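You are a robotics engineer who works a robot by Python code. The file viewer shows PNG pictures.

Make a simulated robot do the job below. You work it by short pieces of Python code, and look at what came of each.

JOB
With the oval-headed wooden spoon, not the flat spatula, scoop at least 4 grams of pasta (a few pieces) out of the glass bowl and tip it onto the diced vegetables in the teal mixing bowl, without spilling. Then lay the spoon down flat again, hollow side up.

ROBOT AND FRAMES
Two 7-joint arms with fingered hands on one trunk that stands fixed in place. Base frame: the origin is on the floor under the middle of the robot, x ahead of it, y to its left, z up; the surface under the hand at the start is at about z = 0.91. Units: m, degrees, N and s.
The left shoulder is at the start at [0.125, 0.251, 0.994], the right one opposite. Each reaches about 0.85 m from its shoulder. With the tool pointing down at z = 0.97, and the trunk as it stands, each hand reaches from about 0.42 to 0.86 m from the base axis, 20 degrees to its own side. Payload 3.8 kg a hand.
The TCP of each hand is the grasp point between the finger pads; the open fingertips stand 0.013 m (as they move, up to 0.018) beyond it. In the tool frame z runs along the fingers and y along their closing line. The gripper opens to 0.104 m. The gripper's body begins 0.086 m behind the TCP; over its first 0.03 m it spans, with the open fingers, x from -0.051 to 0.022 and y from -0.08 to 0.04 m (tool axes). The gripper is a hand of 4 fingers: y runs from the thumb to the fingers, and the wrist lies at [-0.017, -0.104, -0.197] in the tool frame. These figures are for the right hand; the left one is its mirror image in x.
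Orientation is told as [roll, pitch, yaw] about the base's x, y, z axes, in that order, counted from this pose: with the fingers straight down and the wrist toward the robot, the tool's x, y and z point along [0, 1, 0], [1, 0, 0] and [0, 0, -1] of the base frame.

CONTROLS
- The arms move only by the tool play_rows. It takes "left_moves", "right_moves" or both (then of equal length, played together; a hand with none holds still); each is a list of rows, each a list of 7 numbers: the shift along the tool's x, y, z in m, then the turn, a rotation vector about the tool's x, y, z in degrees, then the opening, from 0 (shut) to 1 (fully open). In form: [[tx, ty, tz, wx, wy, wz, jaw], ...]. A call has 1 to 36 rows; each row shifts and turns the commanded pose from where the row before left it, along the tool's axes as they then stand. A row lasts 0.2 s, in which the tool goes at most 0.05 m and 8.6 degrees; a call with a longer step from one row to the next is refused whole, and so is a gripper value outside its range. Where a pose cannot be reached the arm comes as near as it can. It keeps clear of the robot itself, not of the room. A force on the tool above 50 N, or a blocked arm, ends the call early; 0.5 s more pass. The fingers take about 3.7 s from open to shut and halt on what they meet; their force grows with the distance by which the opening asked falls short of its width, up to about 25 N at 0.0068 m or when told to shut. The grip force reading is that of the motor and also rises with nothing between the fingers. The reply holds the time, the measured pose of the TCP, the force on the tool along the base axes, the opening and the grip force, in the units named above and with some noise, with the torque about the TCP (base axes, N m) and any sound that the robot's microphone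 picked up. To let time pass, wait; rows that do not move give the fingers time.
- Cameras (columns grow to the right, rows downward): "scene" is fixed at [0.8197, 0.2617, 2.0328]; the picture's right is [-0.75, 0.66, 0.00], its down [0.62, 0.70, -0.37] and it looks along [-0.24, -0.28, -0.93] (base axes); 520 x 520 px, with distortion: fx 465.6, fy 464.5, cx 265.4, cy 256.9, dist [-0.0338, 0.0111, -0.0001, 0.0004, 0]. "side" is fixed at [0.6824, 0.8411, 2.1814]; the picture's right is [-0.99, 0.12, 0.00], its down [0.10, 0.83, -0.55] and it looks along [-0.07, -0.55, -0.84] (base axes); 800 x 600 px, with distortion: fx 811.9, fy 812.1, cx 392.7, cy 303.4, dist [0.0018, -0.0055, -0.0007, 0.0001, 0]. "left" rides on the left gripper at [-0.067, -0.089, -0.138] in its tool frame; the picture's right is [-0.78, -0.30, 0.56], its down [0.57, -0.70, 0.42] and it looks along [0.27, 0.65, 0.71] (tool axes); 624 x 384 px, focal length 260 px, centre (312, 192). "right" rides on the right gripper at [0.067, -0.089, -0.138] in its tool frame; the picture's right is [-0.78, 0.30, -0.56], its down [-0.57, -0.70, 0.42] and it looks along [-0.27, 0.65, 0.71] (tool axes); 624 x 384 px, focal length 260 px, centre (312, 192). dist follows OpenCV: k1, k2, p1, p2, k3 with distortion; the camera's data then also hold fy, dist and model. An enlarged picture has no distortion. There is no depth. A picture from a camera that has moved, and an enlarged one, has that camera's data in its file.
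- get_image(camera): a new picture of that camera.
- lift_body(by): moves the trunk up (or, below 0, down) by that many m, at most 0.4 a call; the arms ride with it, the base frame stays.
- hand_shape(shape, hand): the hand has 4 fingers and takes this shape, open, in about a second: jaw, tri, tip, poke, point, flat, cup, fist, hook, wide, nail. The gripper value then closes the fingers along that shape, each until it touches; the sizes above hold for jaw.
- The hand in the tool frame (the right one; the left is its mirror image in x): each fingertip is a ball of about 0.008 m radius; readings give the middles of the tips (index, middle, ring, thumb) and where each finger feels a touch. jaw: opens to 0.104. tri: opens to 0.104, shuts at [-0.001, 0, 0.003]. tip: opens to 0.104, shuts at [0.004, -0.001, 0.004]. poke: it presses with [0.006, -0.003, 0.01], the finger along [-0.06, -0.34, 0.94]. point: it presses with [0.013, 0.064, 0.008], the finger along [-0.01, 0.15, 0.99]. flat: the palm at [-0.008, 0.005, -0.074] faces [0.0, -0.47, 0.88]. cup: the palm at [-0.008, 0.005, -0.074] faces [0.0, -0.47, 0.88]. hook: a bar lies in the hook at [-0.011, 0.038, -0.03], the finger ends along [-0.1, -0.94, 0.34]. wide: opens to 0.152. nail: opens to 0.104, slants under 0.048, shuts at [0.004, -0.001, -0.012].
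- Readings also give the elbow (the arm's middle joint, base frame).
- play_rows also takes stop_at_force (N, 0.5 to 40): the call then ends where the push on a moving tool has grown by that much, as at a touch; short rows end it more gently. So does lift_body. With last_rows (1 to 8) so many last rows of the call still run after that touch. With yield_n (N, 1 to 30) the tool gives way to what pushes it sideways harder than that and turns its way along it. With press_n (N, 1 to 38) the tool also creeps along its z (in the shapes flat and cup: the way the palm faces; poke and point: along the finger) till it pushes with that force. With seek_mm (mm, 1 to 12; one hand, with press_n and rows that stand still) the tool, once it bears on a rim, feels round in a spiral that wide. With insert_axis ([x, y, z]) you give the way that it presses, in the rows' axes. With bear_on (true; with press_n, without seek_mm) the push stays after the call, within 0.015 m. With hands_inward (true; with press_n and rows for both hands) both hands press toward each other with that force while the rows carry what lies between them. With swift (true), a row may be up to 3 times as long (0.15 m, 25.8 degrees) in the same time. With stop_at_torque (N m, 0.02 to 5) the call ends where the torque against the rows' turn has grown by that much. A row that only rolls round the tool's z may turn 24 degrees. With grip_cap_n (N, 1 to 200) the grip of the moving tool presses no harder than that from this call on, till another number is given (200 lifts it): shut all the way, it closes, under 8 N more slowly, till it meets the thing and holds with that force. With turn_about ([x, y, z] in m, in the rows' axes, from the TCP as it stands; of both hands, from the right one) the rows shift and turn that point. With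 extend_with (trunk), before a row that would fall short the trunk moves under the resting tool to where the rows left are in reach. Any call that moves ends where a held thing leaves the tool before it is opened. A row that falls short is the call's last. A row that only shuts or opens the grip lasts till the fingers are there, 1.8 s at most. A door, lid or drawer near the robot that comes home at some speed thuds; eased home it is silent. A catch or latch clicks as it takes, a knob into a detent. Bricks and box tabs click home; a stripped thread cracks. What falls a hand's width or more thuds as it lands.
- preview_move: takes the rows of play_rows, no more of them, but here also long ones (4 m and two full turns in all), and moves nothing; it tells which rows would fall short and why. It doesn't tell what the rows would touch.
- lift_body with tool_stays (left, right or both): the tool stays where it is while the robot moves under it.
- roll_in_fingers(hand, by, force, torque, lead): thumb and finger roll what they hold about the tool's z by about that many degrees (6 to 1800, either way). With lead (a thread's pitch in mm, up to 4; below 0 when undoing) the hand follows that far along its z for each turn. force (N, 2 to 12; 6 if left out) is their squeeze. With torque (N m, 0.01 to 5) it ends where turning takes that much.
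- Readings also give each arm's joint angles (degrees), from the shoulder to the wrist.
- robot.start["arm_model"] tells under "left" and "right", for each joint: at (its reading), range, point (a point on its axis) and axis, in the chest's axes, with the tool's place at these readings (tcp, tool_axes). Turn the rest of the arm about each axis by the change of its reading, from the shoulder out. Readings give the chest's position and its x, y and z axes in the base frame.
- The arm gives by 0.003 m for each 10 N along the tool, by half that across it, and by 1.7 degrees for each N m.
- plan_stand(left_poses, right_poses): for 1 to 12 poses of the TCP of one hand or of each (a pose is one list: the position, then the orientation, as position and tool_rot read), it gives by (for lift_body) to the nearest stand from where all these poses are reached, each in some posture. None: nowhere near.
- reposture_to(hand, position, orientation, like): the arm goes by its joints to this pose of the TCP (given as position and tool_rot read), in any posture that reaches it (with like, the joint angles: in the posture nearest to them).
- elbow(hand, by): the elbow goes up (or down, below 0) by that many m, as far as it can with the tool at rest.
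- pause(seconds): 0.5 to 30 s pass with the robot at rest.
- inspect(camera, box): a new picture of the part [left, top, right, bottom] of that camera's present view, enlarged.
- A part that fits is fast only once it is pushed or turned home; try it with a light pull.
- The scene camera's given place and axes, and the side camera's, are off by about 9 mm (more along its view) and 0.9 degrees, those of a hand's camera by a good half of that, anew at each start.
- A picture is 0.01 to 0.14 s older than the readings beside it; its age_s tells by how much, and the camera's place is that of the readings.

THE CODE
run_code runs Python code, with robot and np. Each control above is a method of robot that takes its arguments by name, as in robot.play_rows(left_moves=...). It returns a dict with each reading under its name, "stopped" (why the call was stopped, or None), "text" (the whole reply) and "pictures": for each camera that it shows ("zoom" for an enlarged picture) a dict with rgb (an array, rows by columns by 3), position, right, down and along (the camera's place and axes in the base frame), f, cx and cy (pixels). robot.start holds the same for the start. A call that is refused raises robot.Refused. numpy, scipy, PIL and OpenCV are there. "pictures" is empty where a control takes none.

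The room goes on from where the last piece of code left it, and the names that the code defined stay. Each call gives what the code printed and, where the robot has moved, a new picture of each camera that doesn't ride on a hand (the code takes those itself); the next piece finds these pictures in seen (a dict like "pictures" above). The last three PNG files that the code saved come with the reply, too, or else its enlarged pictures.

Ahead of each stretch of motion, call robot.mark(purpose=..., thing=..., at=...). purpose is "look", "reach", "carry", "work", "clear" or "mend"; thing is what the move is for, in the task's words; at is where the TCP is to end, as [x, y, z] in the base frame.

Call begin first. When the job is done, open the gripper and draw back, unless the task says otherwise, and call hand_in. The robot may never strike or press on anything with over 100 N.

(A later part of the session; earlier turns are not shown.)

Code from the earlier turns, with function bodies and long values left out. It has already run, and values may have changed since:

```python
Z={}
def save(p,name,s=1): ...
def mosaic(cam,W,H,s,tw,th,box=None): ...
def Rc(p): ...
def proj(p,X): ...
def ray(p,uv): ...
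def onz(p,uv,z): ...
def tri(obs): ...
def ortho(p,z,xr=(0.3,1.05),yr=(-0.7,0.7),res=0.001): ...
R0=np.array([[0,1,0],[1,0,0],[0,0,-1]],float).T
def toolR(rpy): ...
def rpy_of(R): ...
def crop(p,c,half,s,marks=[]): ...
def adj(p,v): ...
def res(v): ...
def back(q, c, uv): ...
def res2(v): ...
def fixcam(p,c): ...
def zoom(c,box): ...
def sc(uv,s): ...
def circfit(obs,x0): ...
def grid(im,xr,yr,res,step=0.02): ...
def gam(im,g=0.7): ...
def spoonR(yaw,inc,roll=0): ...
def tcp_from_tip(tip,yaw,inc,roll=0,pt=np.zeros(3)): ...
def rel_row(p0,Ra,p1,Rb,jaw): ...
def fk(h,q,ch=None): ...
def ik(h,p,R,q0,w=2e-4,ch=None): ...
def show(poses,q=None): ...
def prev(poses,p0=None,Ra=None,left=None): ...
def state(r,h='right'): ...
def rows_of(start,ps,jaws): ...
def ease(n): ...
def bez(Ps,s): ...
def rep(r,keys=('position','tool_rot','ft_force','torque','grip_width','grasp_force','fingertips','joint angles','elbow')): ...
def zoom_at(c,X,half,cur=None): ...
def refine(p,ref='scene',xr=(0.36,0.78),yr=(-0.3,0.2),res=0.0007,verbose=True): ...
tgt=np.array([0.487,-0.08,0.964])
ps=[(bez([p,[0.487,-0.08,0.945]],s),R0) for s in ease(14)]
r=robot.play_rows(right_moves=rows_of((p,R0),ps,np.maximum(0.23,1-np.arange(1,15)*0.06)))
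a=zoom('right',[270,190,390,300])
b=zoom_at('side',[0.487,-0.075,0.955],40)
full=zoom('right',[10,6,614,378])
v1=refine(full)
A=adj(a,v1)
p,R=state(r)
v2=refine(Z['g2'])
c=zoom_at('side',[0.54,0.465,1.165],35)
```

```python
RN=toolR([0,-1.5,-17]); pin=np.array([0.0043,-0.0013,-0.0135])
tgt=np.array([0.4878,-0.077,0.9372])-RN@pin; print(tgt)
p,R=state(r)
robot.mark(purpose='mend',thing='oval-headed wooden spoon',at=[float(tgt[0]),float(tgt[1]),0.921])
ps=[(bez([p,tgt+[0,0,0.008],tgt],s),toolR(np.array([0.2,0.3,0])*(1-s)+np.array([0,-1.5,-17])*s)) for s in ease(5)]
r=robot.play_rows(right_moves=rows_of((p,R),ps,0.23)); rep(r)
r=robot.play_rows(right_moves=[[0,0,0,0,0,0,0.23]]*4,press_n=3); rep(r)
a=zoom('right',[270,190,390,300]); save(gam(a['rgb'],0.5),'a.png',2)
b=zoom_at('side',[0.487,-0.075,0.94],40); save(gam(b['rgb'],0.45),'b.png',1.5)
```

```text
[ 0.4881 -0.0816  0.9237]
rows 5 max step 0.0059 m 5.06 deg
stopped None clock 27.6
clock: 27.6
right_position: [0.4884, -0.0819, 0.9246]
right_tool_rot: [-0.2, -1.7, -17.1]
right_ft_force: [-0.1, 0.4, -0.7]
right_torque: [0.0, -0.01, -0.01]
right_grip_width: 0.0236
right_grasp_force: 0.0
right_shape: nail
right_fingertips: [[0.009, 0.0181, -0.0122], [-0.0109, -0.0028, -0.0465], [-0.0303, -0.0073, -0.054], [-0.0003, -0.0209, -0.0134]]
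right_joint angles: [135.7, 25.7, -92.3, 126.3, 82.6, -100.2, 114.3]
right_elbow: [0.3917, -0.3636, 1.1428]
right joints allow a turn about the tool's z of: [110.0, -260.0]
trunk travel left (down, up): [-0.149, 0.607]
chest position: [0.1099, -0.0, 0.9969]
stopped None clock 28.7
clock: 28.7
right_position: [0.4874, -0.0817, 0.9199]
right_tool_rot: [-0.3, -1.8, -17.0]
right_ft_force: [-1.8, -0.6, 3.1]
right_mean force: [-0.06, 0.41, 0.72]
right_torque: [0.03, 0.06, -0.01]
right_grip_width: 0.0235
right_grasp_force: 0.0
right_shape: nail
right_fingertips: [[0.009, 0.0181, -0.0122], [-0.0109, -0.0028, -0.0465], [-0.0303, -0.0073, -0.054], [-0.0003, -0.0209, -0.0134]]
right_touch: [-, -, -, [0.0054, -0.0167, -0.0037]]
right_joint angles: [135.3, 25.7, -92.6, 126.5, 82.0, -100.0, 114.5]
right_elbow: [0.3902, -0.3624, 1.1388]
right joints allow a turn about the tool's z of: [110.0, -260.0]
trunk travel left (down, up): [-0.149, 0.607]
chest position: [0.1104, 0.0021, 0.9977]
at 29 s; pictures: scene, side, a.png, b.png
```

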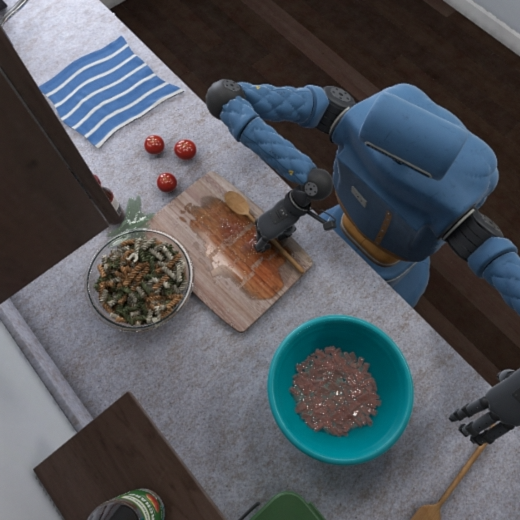

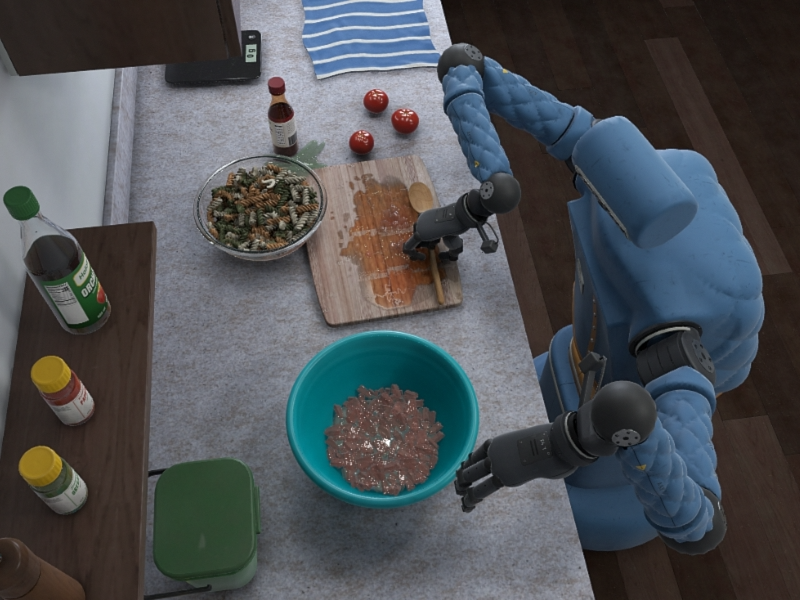

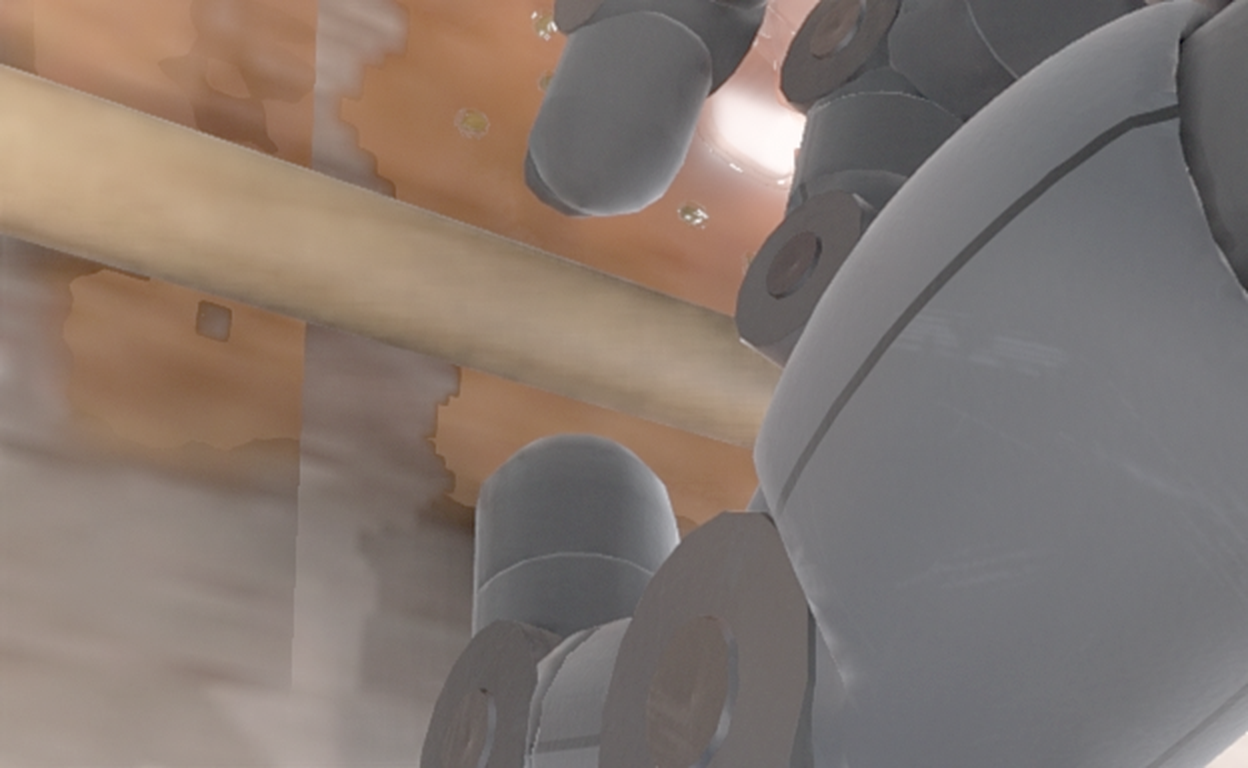

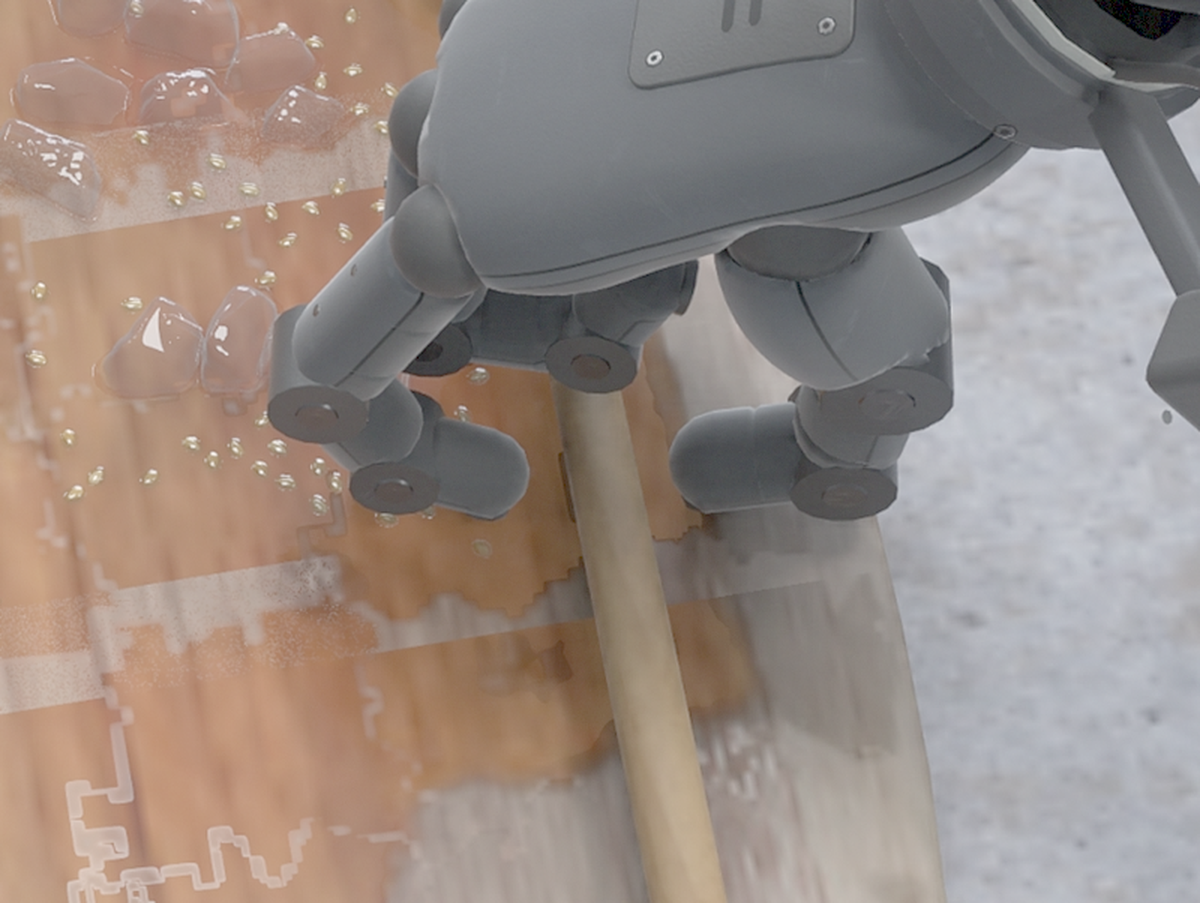

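```python
r=robot.play_rows(right_moves=[[0,0,0,0,0,0,0]]*2,press_n=3,grip_cap_n=5); rep(r)
a=zoom('right',[270,190,390,300]); save(gam(a['rgb'],0.5),'a.png',2)
b=zoom_at('side',[0.487,-0.075,0.94],40); save(gam(b['rgb'],0.45),'b.png',1.5)
```

```text
stopped None clock 31.1
clock: 31.1
right_position: [0.4874, -0.0806, 0.9207]
right_tool_rot: [-0.4, -1.7, -17.0]
right_ft_force: [0.0, 1.3, 2.2]
right_mean force: [-0.39, 0.47, 1.8]
right_torque: [0.03, 0.01, 0.04]
right_grip_width: 0.0076
right_grasp_force: 4.7
right_shape: nail
right_fingertips: [[0.0088, 0.0078, -0.0122], [-0.0105, -0.0029, -0.0518], [-0.0299, -0.0074, -0.0601], [0.0009, -0.0151, -0.014]]
right_touch: [[0.0061, 0.0034, -0.0122], -, -, [0.0043, -0.0085, -0.0106]]
right_joint angles: [135.2, 25.7, -92.6, 126.5, 81.9, -100.0, 114.5]
right_elbow: [0.3918, -0.3657, 1.137]
right joints allow a turn about the tool's z of: [110.0, -260.0]
trunk travel left (down, up): [-0.149, 0.607]
chest position: [0.1106, 0.0022, 0.9975]
at 32 s; pictures: scene, side, a.png, b.png
```

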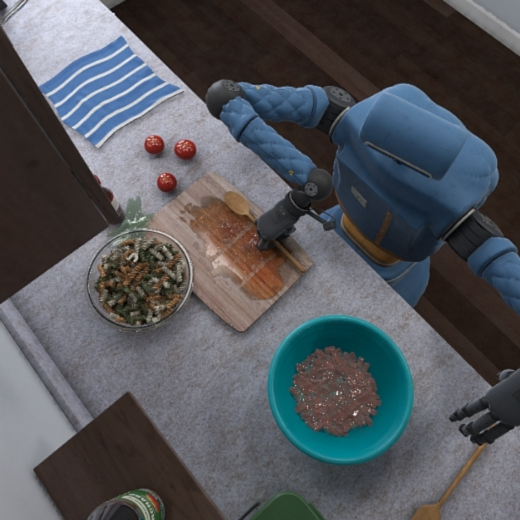

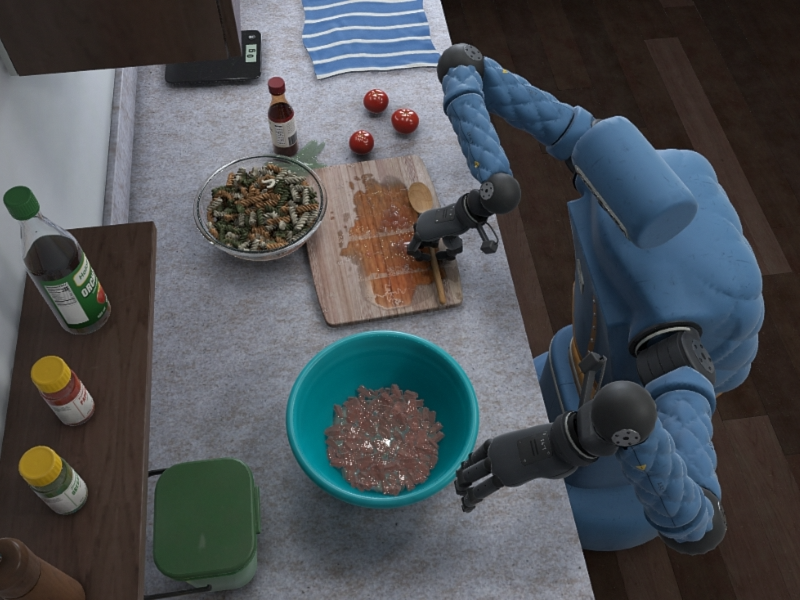

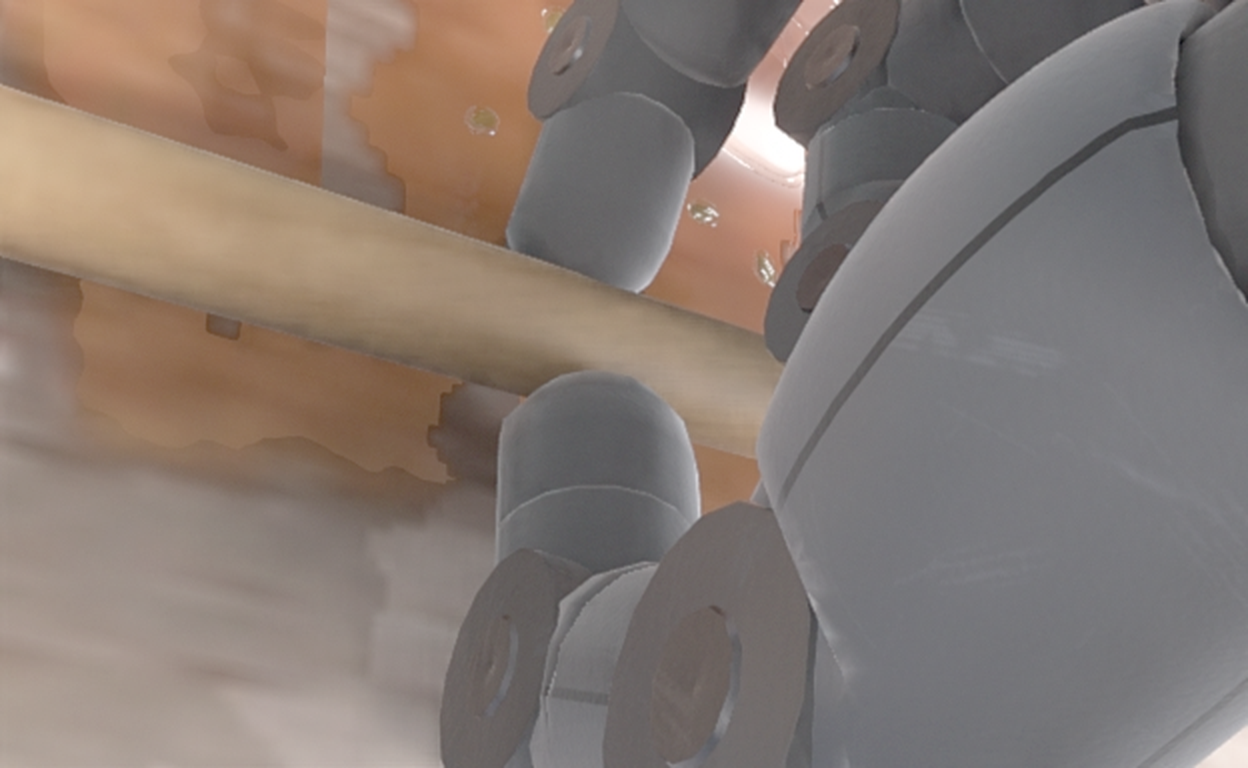

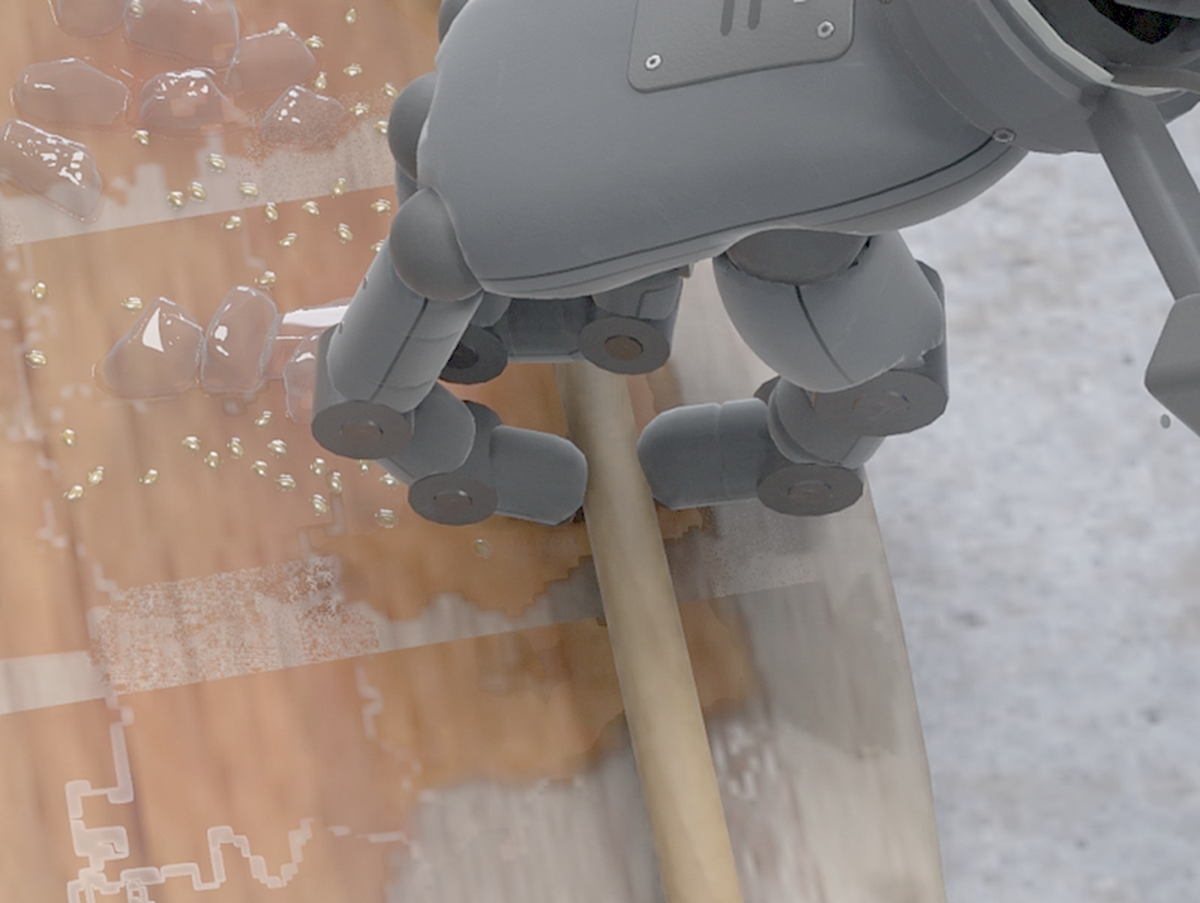

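```python
Z['n0']=zoom('right',[200,190,510,384])
r=robot.play_rows(right_moves=[[0,0,0,0,0,0,0]]*2,grip_cap_n=16); rep(r)
a=zoom('right',[270,190,390,300]); save(gam(a['rgb'],0.5),'a.png',2)
b=zoom_at('side',[0.487,-0.075,0.94],40); save(gam(b['rgb'],0.45),'b.png',1.5)
```

```text
stopped None clock 32.8
clock: 32.8
right_position: [0.4876, -0.0806, 0.9206]
right_tool_rot: [-0.2, -1.7, -17.1]
right_ft_force: [0.2, 0.3, 0.7]
right_mean force: [-0.01, 0.5, 1.25]
right_torque: [0.0, 0.01, -0.03]
right_grip_width: 0.0059
right_grasp_force: 16.4
right_shape: nail
right_fingertips: [[0.0086, 0.0069, -0.0125], [-0.011, -0.0017, -0.057], [-0.0298, -0.0047, -0.0637], [0.0002, -0.0127, -0.0143]]
right_touch: [[0.0061, 0.0029, -0.0115], -, -, [0.0016, -0.0081, -0.0127]]
right_joint angles: [135.2, 25.7, -92.7, 126.4, 81.9, -100.1, 114.6]
right_elbow: [0.3929, -0.362, 1.1383]
right joints allow a turn about the tool's z of: [110.0, -260.0]
trunk travel left (down, up): [-0.149, 0.607]
chest position: [0.1107, 0.0022, 0.9975]
at 33 s; pictures: scene, side, a.png, b.png
```

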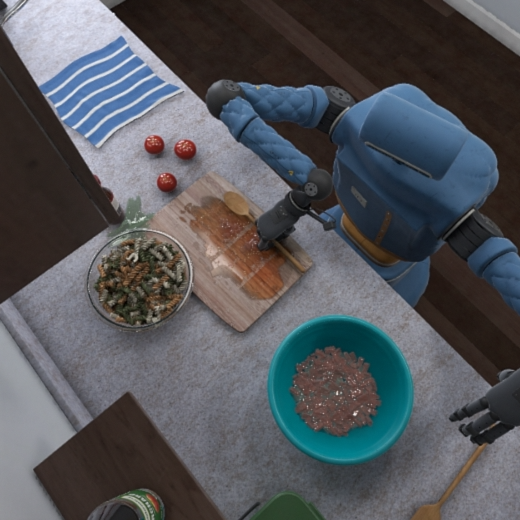

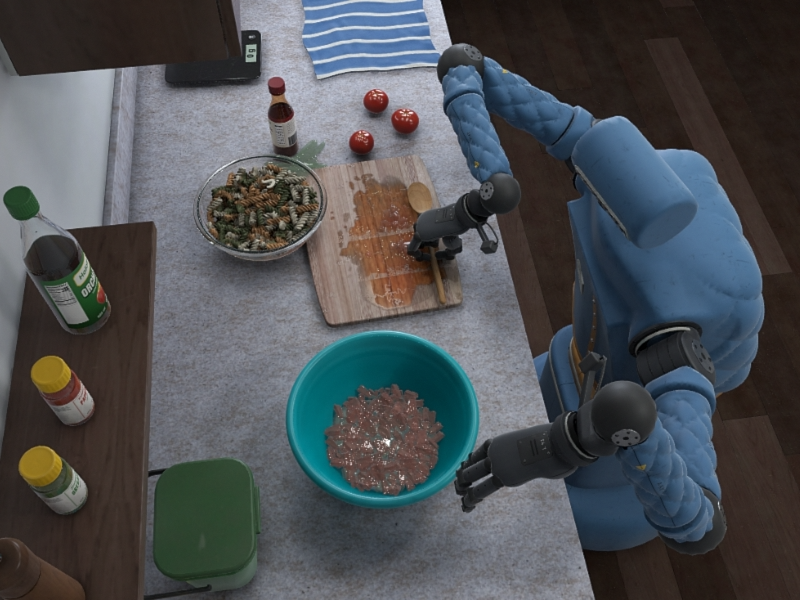

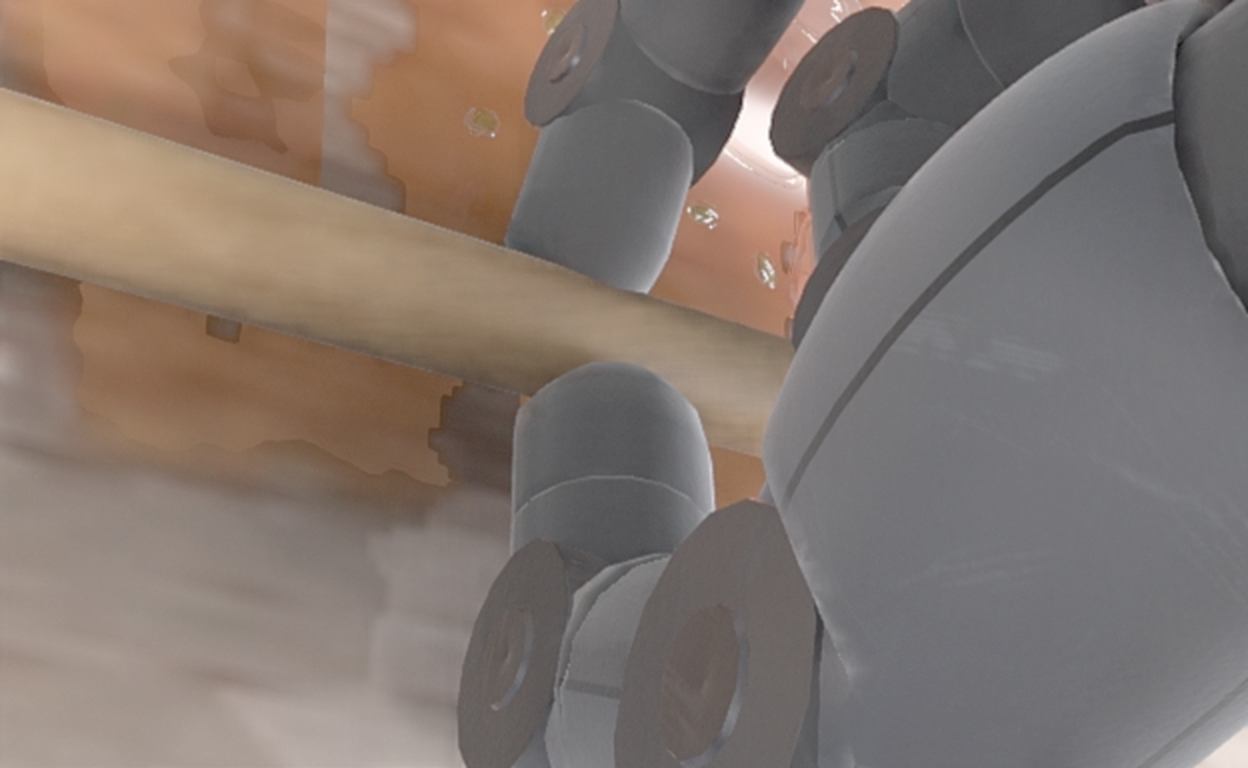

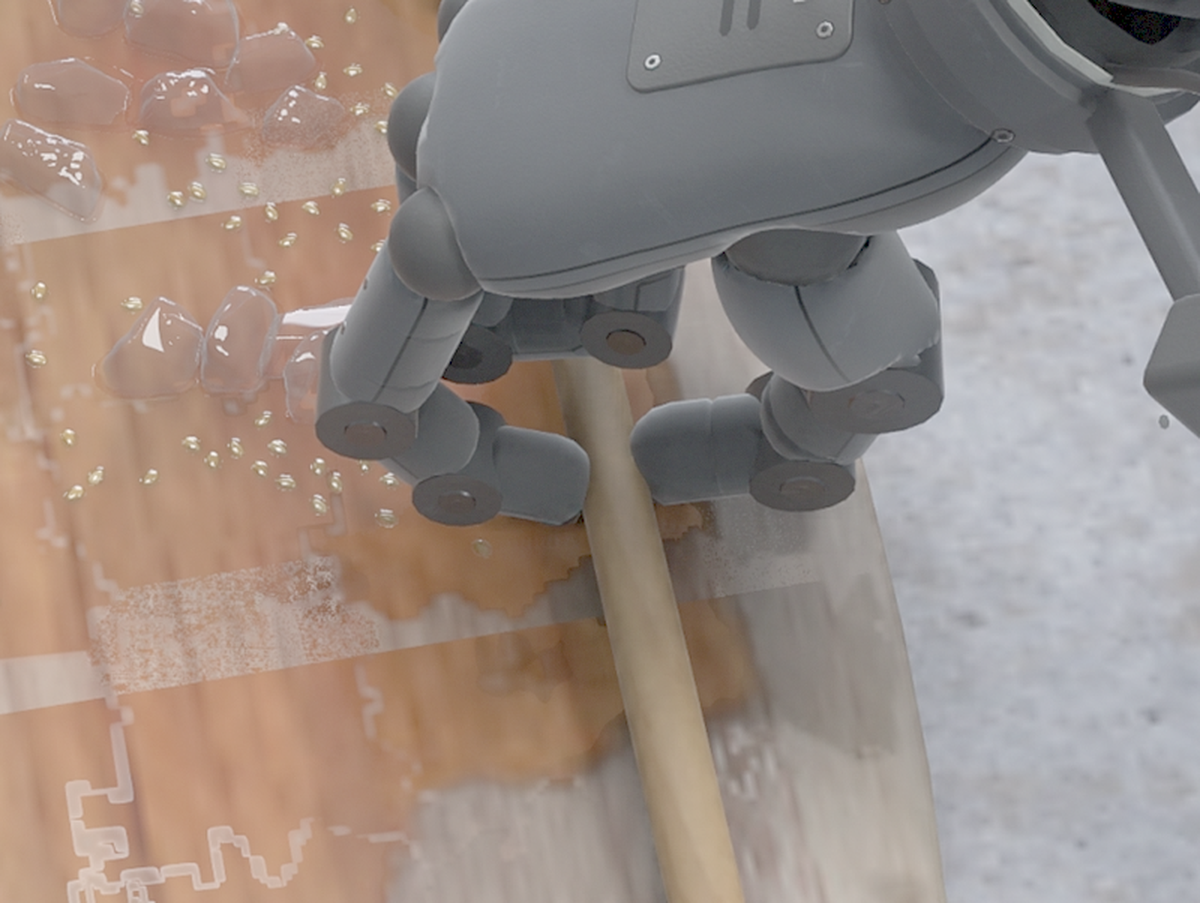

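```python
rg=r
Z['n1']=zoom('right',[200,190,510,384]); Z['n1f']=zoom('right',[10,6,614,378]); Z['n1s']=zoom_at('side',[0.487,-0.12,0.94],75); Z['n1c']=zoom_at('scene',[0.487,-0.12,0.94],55)
robot.mark(purpose='carry',thing='oval-headed wooden spoon',at=[0.73,0.03,1.12])
up=RN.T@np.array([0,0,1.0])
r=robot.play_rows(right_moves=[[*map(float,up*s),0,0,0,0] for s in(0.003,0.006,0.007)]); rep(r)
a=zoom('right',[270,190,390,300]); save(gam(a['rgb'],0.5),'a.png',2)
Z['n2f']=zoom('right',[10,6,614,378]); save(np.vstack([Z['n1f']['rgb'],Z['n2f']['rgb']]),'b.png',2)
b=zoom_at('side',[0.487,-0.12,0.94],75); save(np.hstack([Z['n1s']['rgb'],b['rgb']]),'c.png')
```

```text
stopped None clock 33.8
clock: 33.8
right_position: [0.4869, -0.0813, 0.9348]
right_tool_rot: [-0.2, -1.6, -16.9]
right_ft_force: [0.0, 0.0, -0.1]
right_torque: [-0.01, 0.01, -0.02]
right_grip_width: 0.0052
right_grasp_force: 16.1
right_shape: nail
right_fingertips: [[0.0086, 0.0069, -0.0125], [-0.011, -0.0017, -0.057], [-0.0298, -0.0047, -0.0637], [-0.0008, -0.0129, -0.0145]]
right_touch: [[0.006, 0.0024, -0.0119], -, -, [0.0011, -0.008, -0.0138]]
right_joint angles: [136.4, 25.7, -91.1, 125.2, 83.8, -100.9, 113.0]
right_elbow: [0.3891, -0.3633, 1.1448]
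right joints allow a turn about the tool's z of: [110.0, -260.0]
trunk travel left (down, up): [-0.149, 0.607]
chest position: [0.1108, 0.0021, 0.9975]
at 34 s; pictures: scene, side, a.png, b.png, c.png
```

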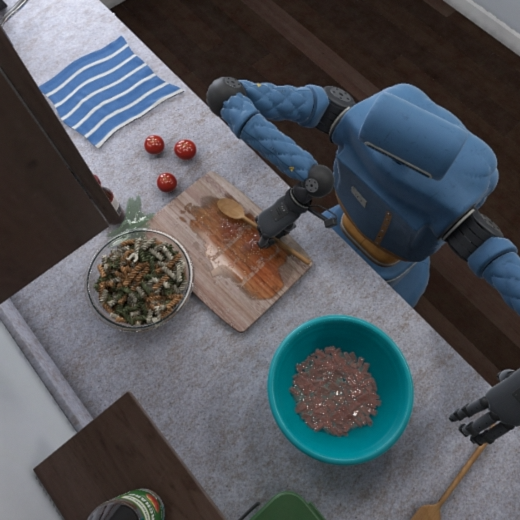

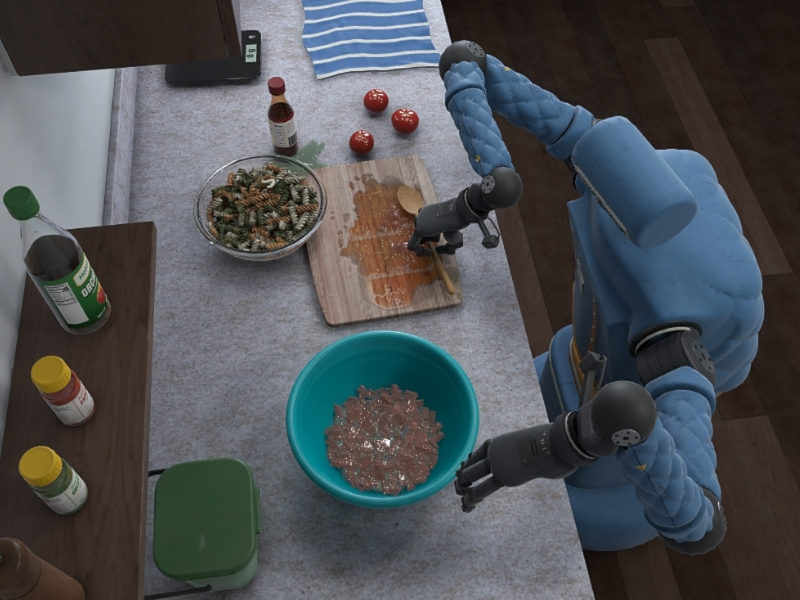

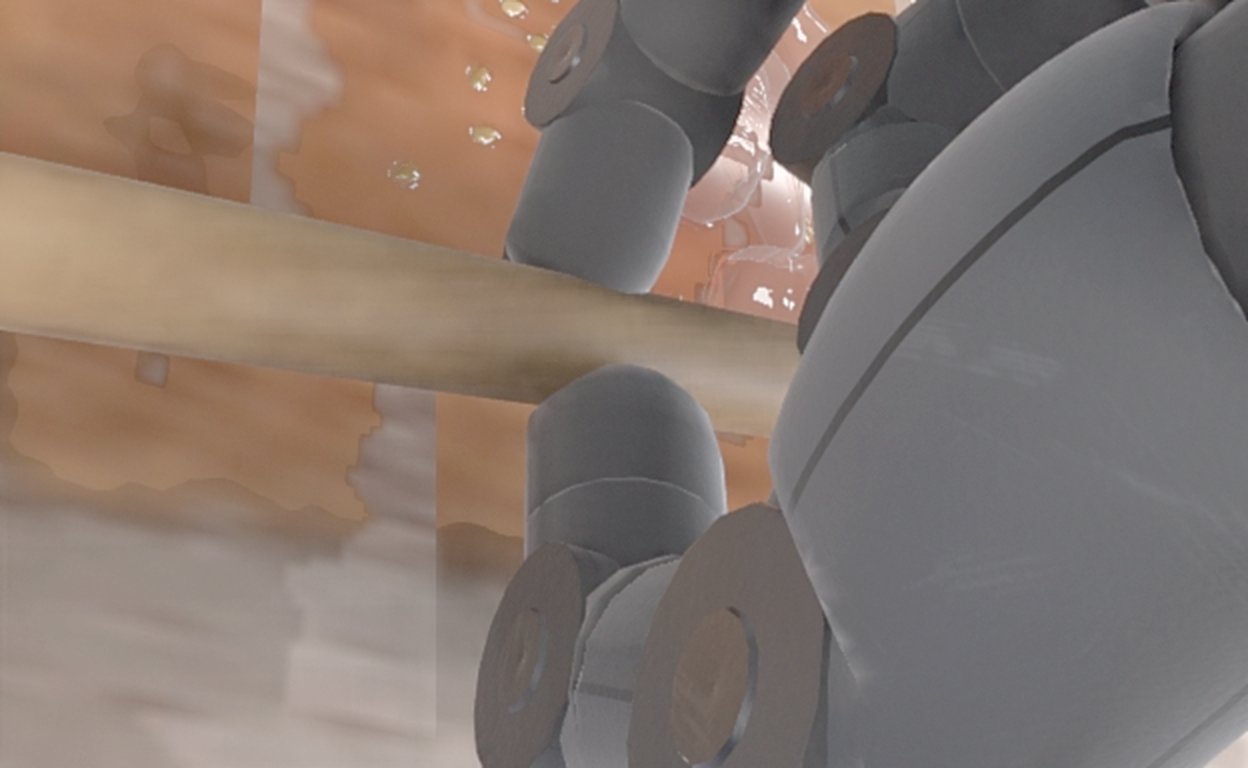

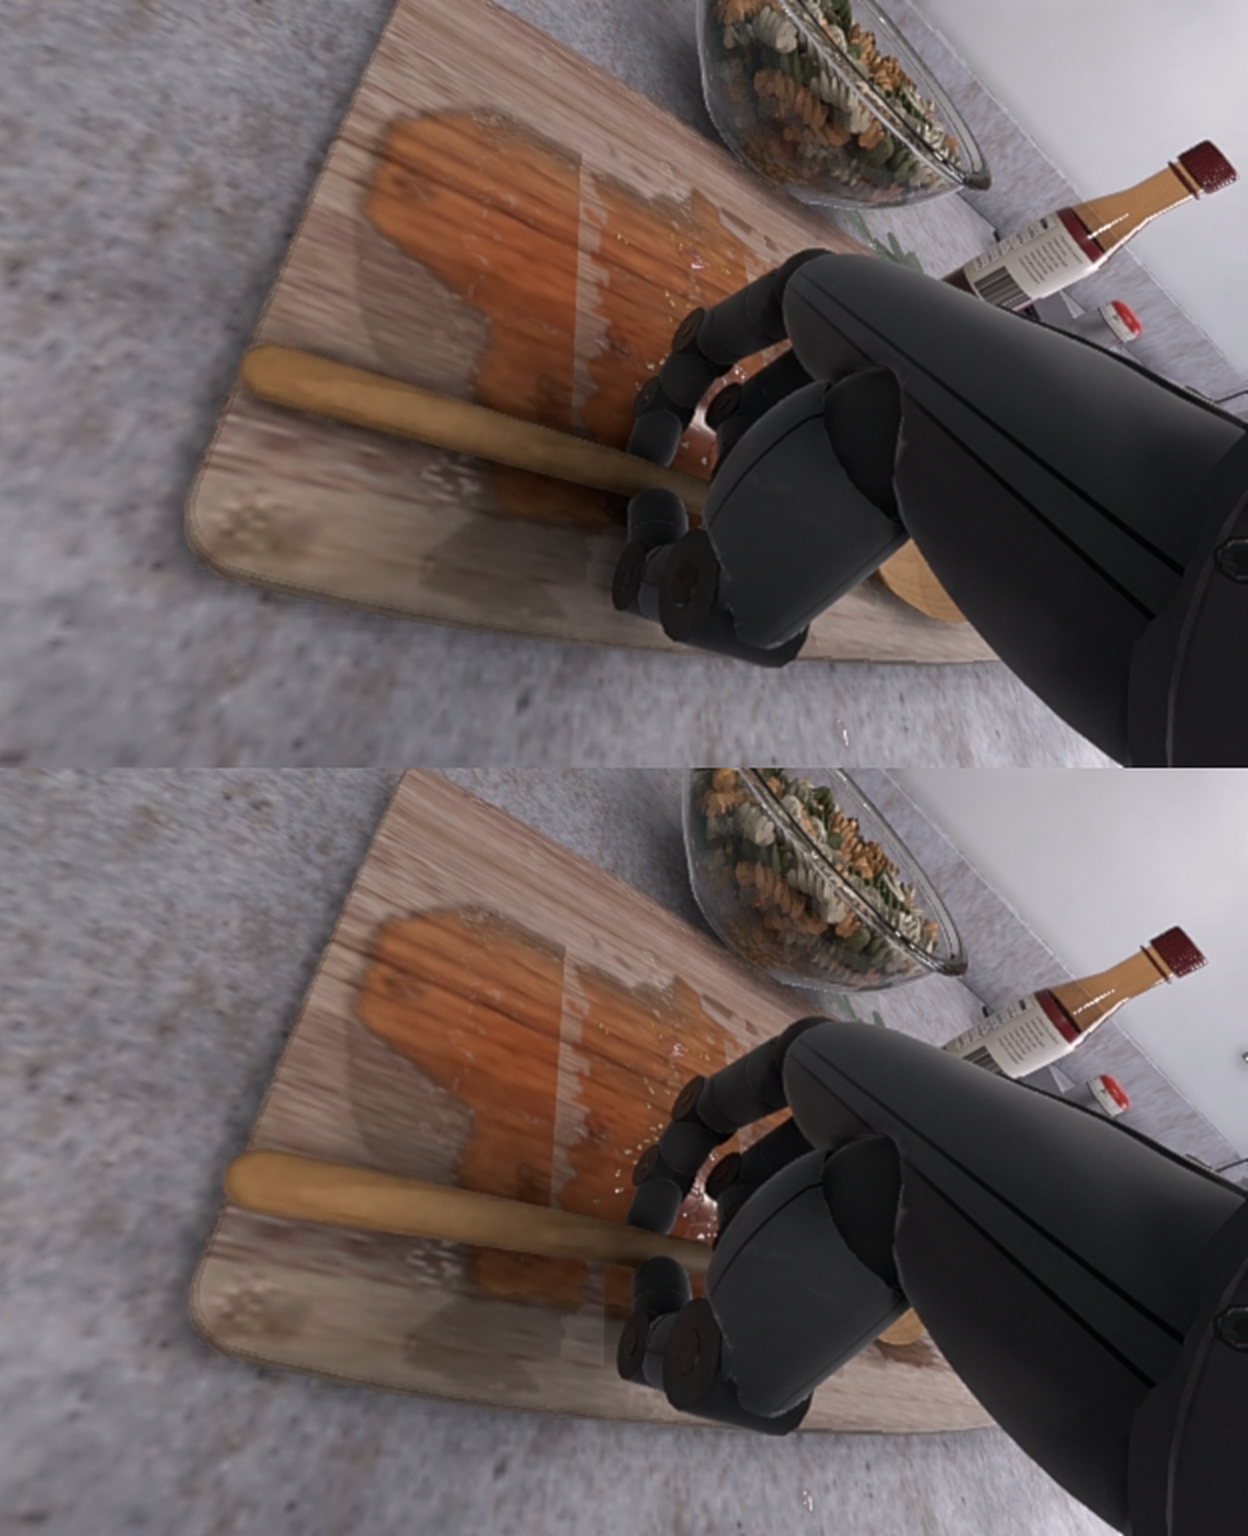

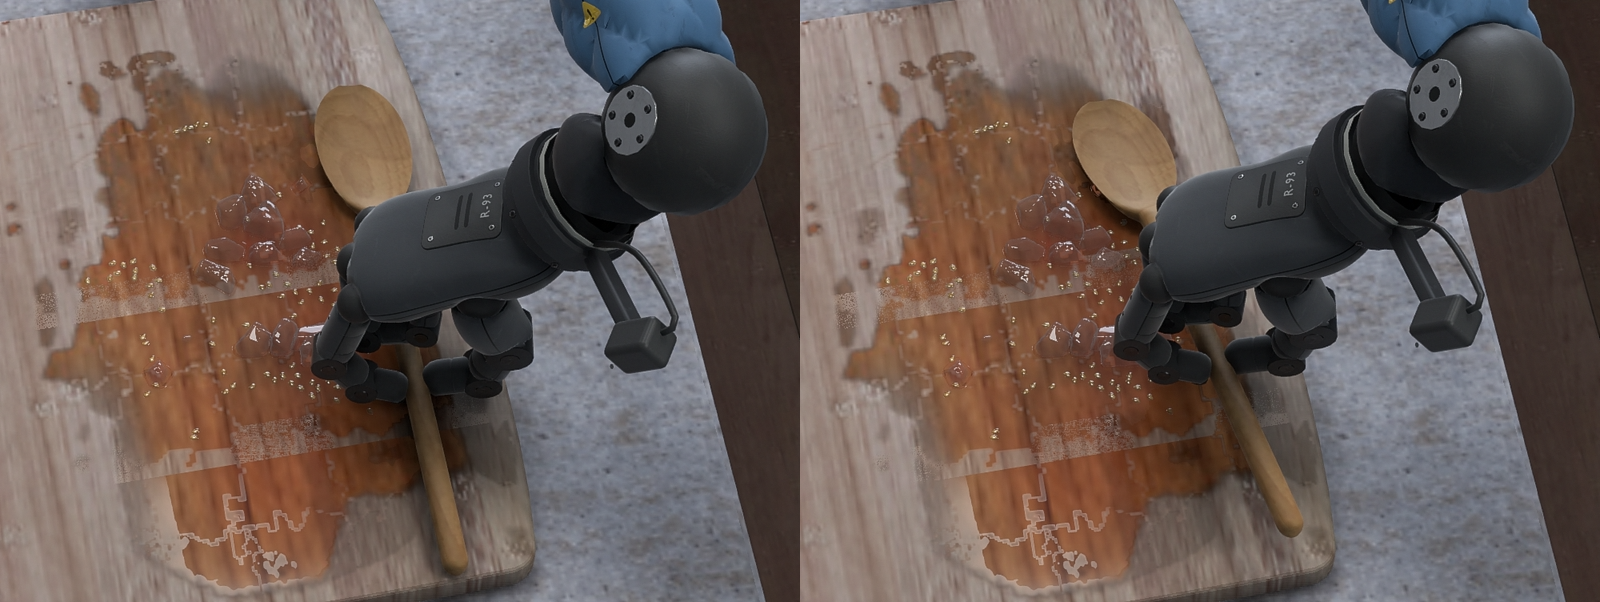

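```python
Z['n2s']=b; Z['n2c']=zoom_at('scene',[0.487,-0.12,0.94],55)
save(np.hstack([Z['n1c']['rgb'],Z['n2c']['rgb']]),'a.png',1.5); save(gam(b['rgb']),'b.png',1.5)
c=zoom('right',[335,0,500,120]); save(gam(c['rgb'],0.5),'c.png',2); Z['wall2']=c
```

```text
at 34 s; pictures: a.png, b.png, c.png
```

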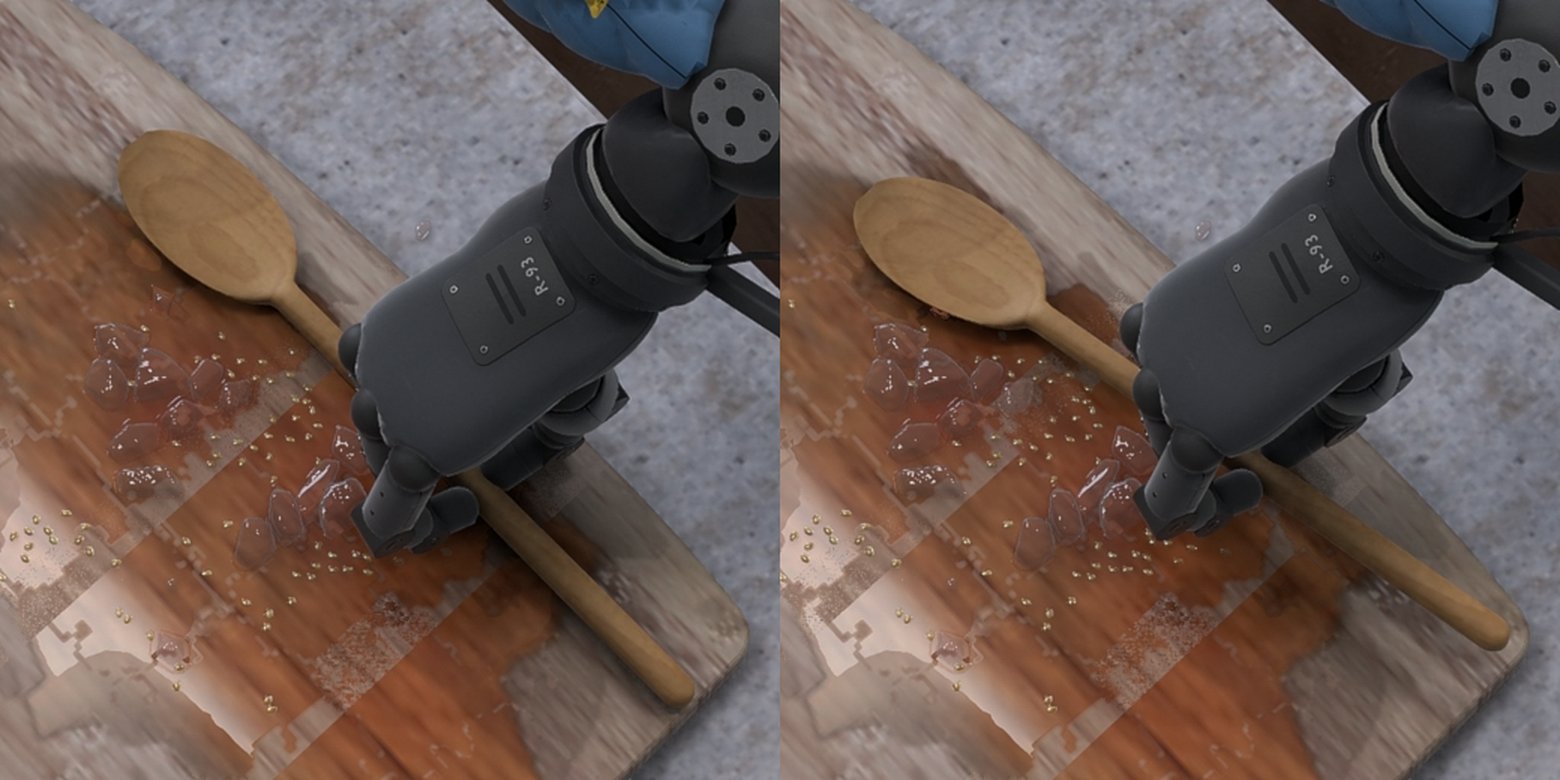

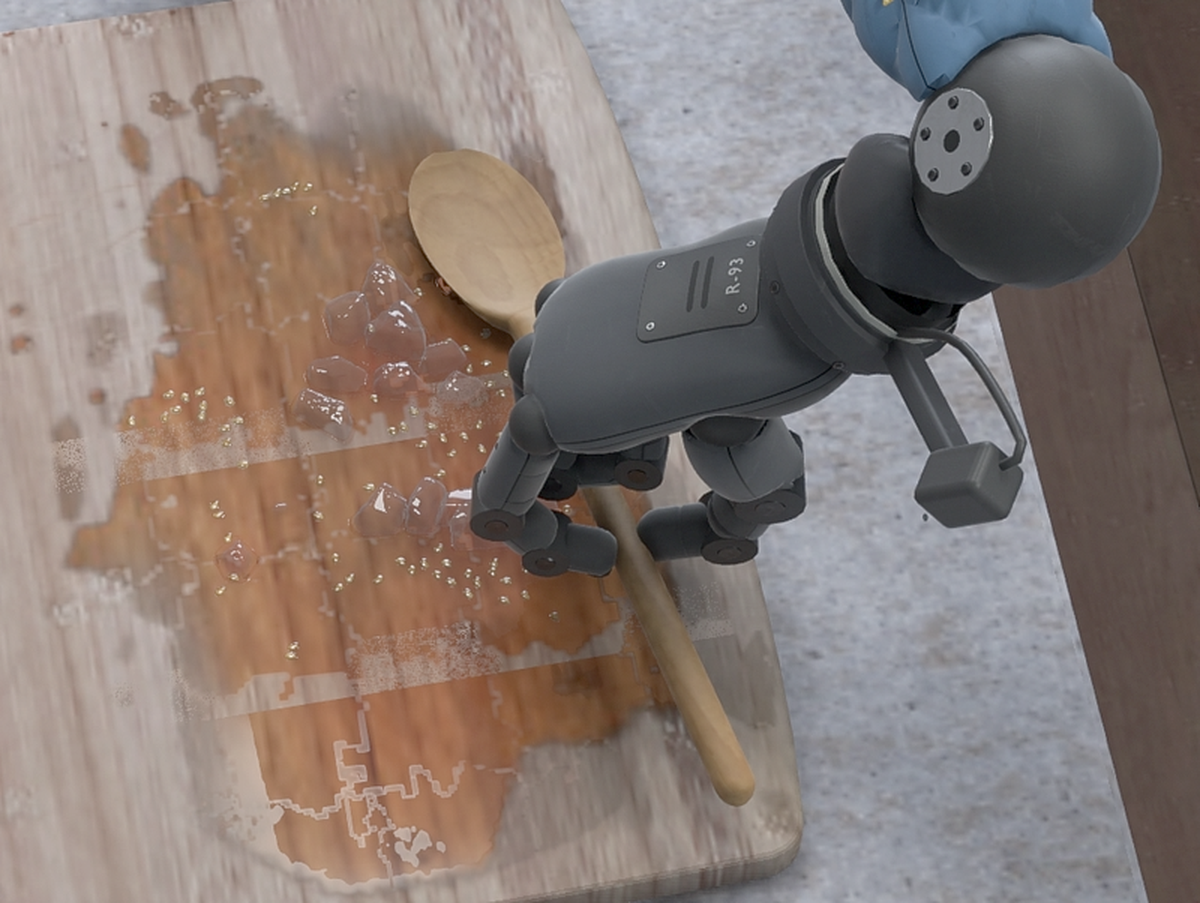

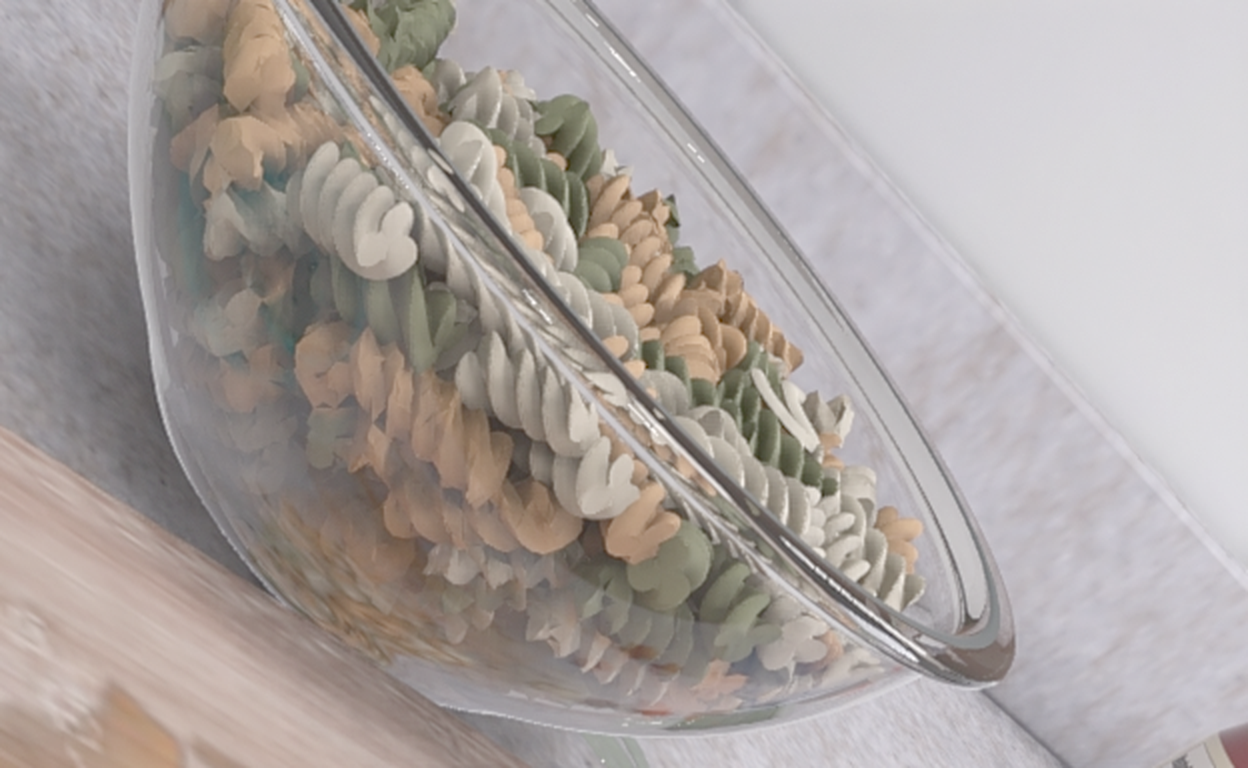

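```python
va=refine(Z['n1f']); vb=refine(Z['n2f'])
print('end before',tri([(Z['n1c'],sc((677,689),1.5)),(Z['n1s'],(455,561)),(adj(Z['n1f'],va),sc((268,373),2))]))
print('end after',tri([(Z['n2c'],sc((1492-780,633),1.5)),(Z['n2s'],sc((735,786),1.5)),(adj(Z['n2f'],vb),sc((254,1180-768),2))]))
print('tip before',tri([(Z['n1c'],sc((131,140),1.5)),(Z['n1s'],(349,85))]))
print('tip after',tri([(Z['n2c'],sc((862-780,194),1.5)),(Z['n2s'],sc((444,151),1.5))]))
```

```text
n 151 154 shift [ 0.1226 -0.1275  1.6129] [ 0.0597 -0.1701  0.1268] med 0.2797529912463894
n 161 215 shift [1.0415 0.5128 1.2172] [ 0.0063 -0.0585  0.0495] med 0.2502902438787184
end before (array([0.4841, 0.0263, 0.932 ]), [0.4, 0.3, 0.7])
end after (array([0.4691, 0.0248, 0.958 ]), [0.6, 0.3, 0.8])
tip before (array([ 0.4912, -0.2681,  0.9349]), [0.3, 0.3])
tip after (array([ 0.5191, -0.2632,  0.9328]), [0.1, 0.1])
at 34 s; pictures: none, as the robot has not moved
```

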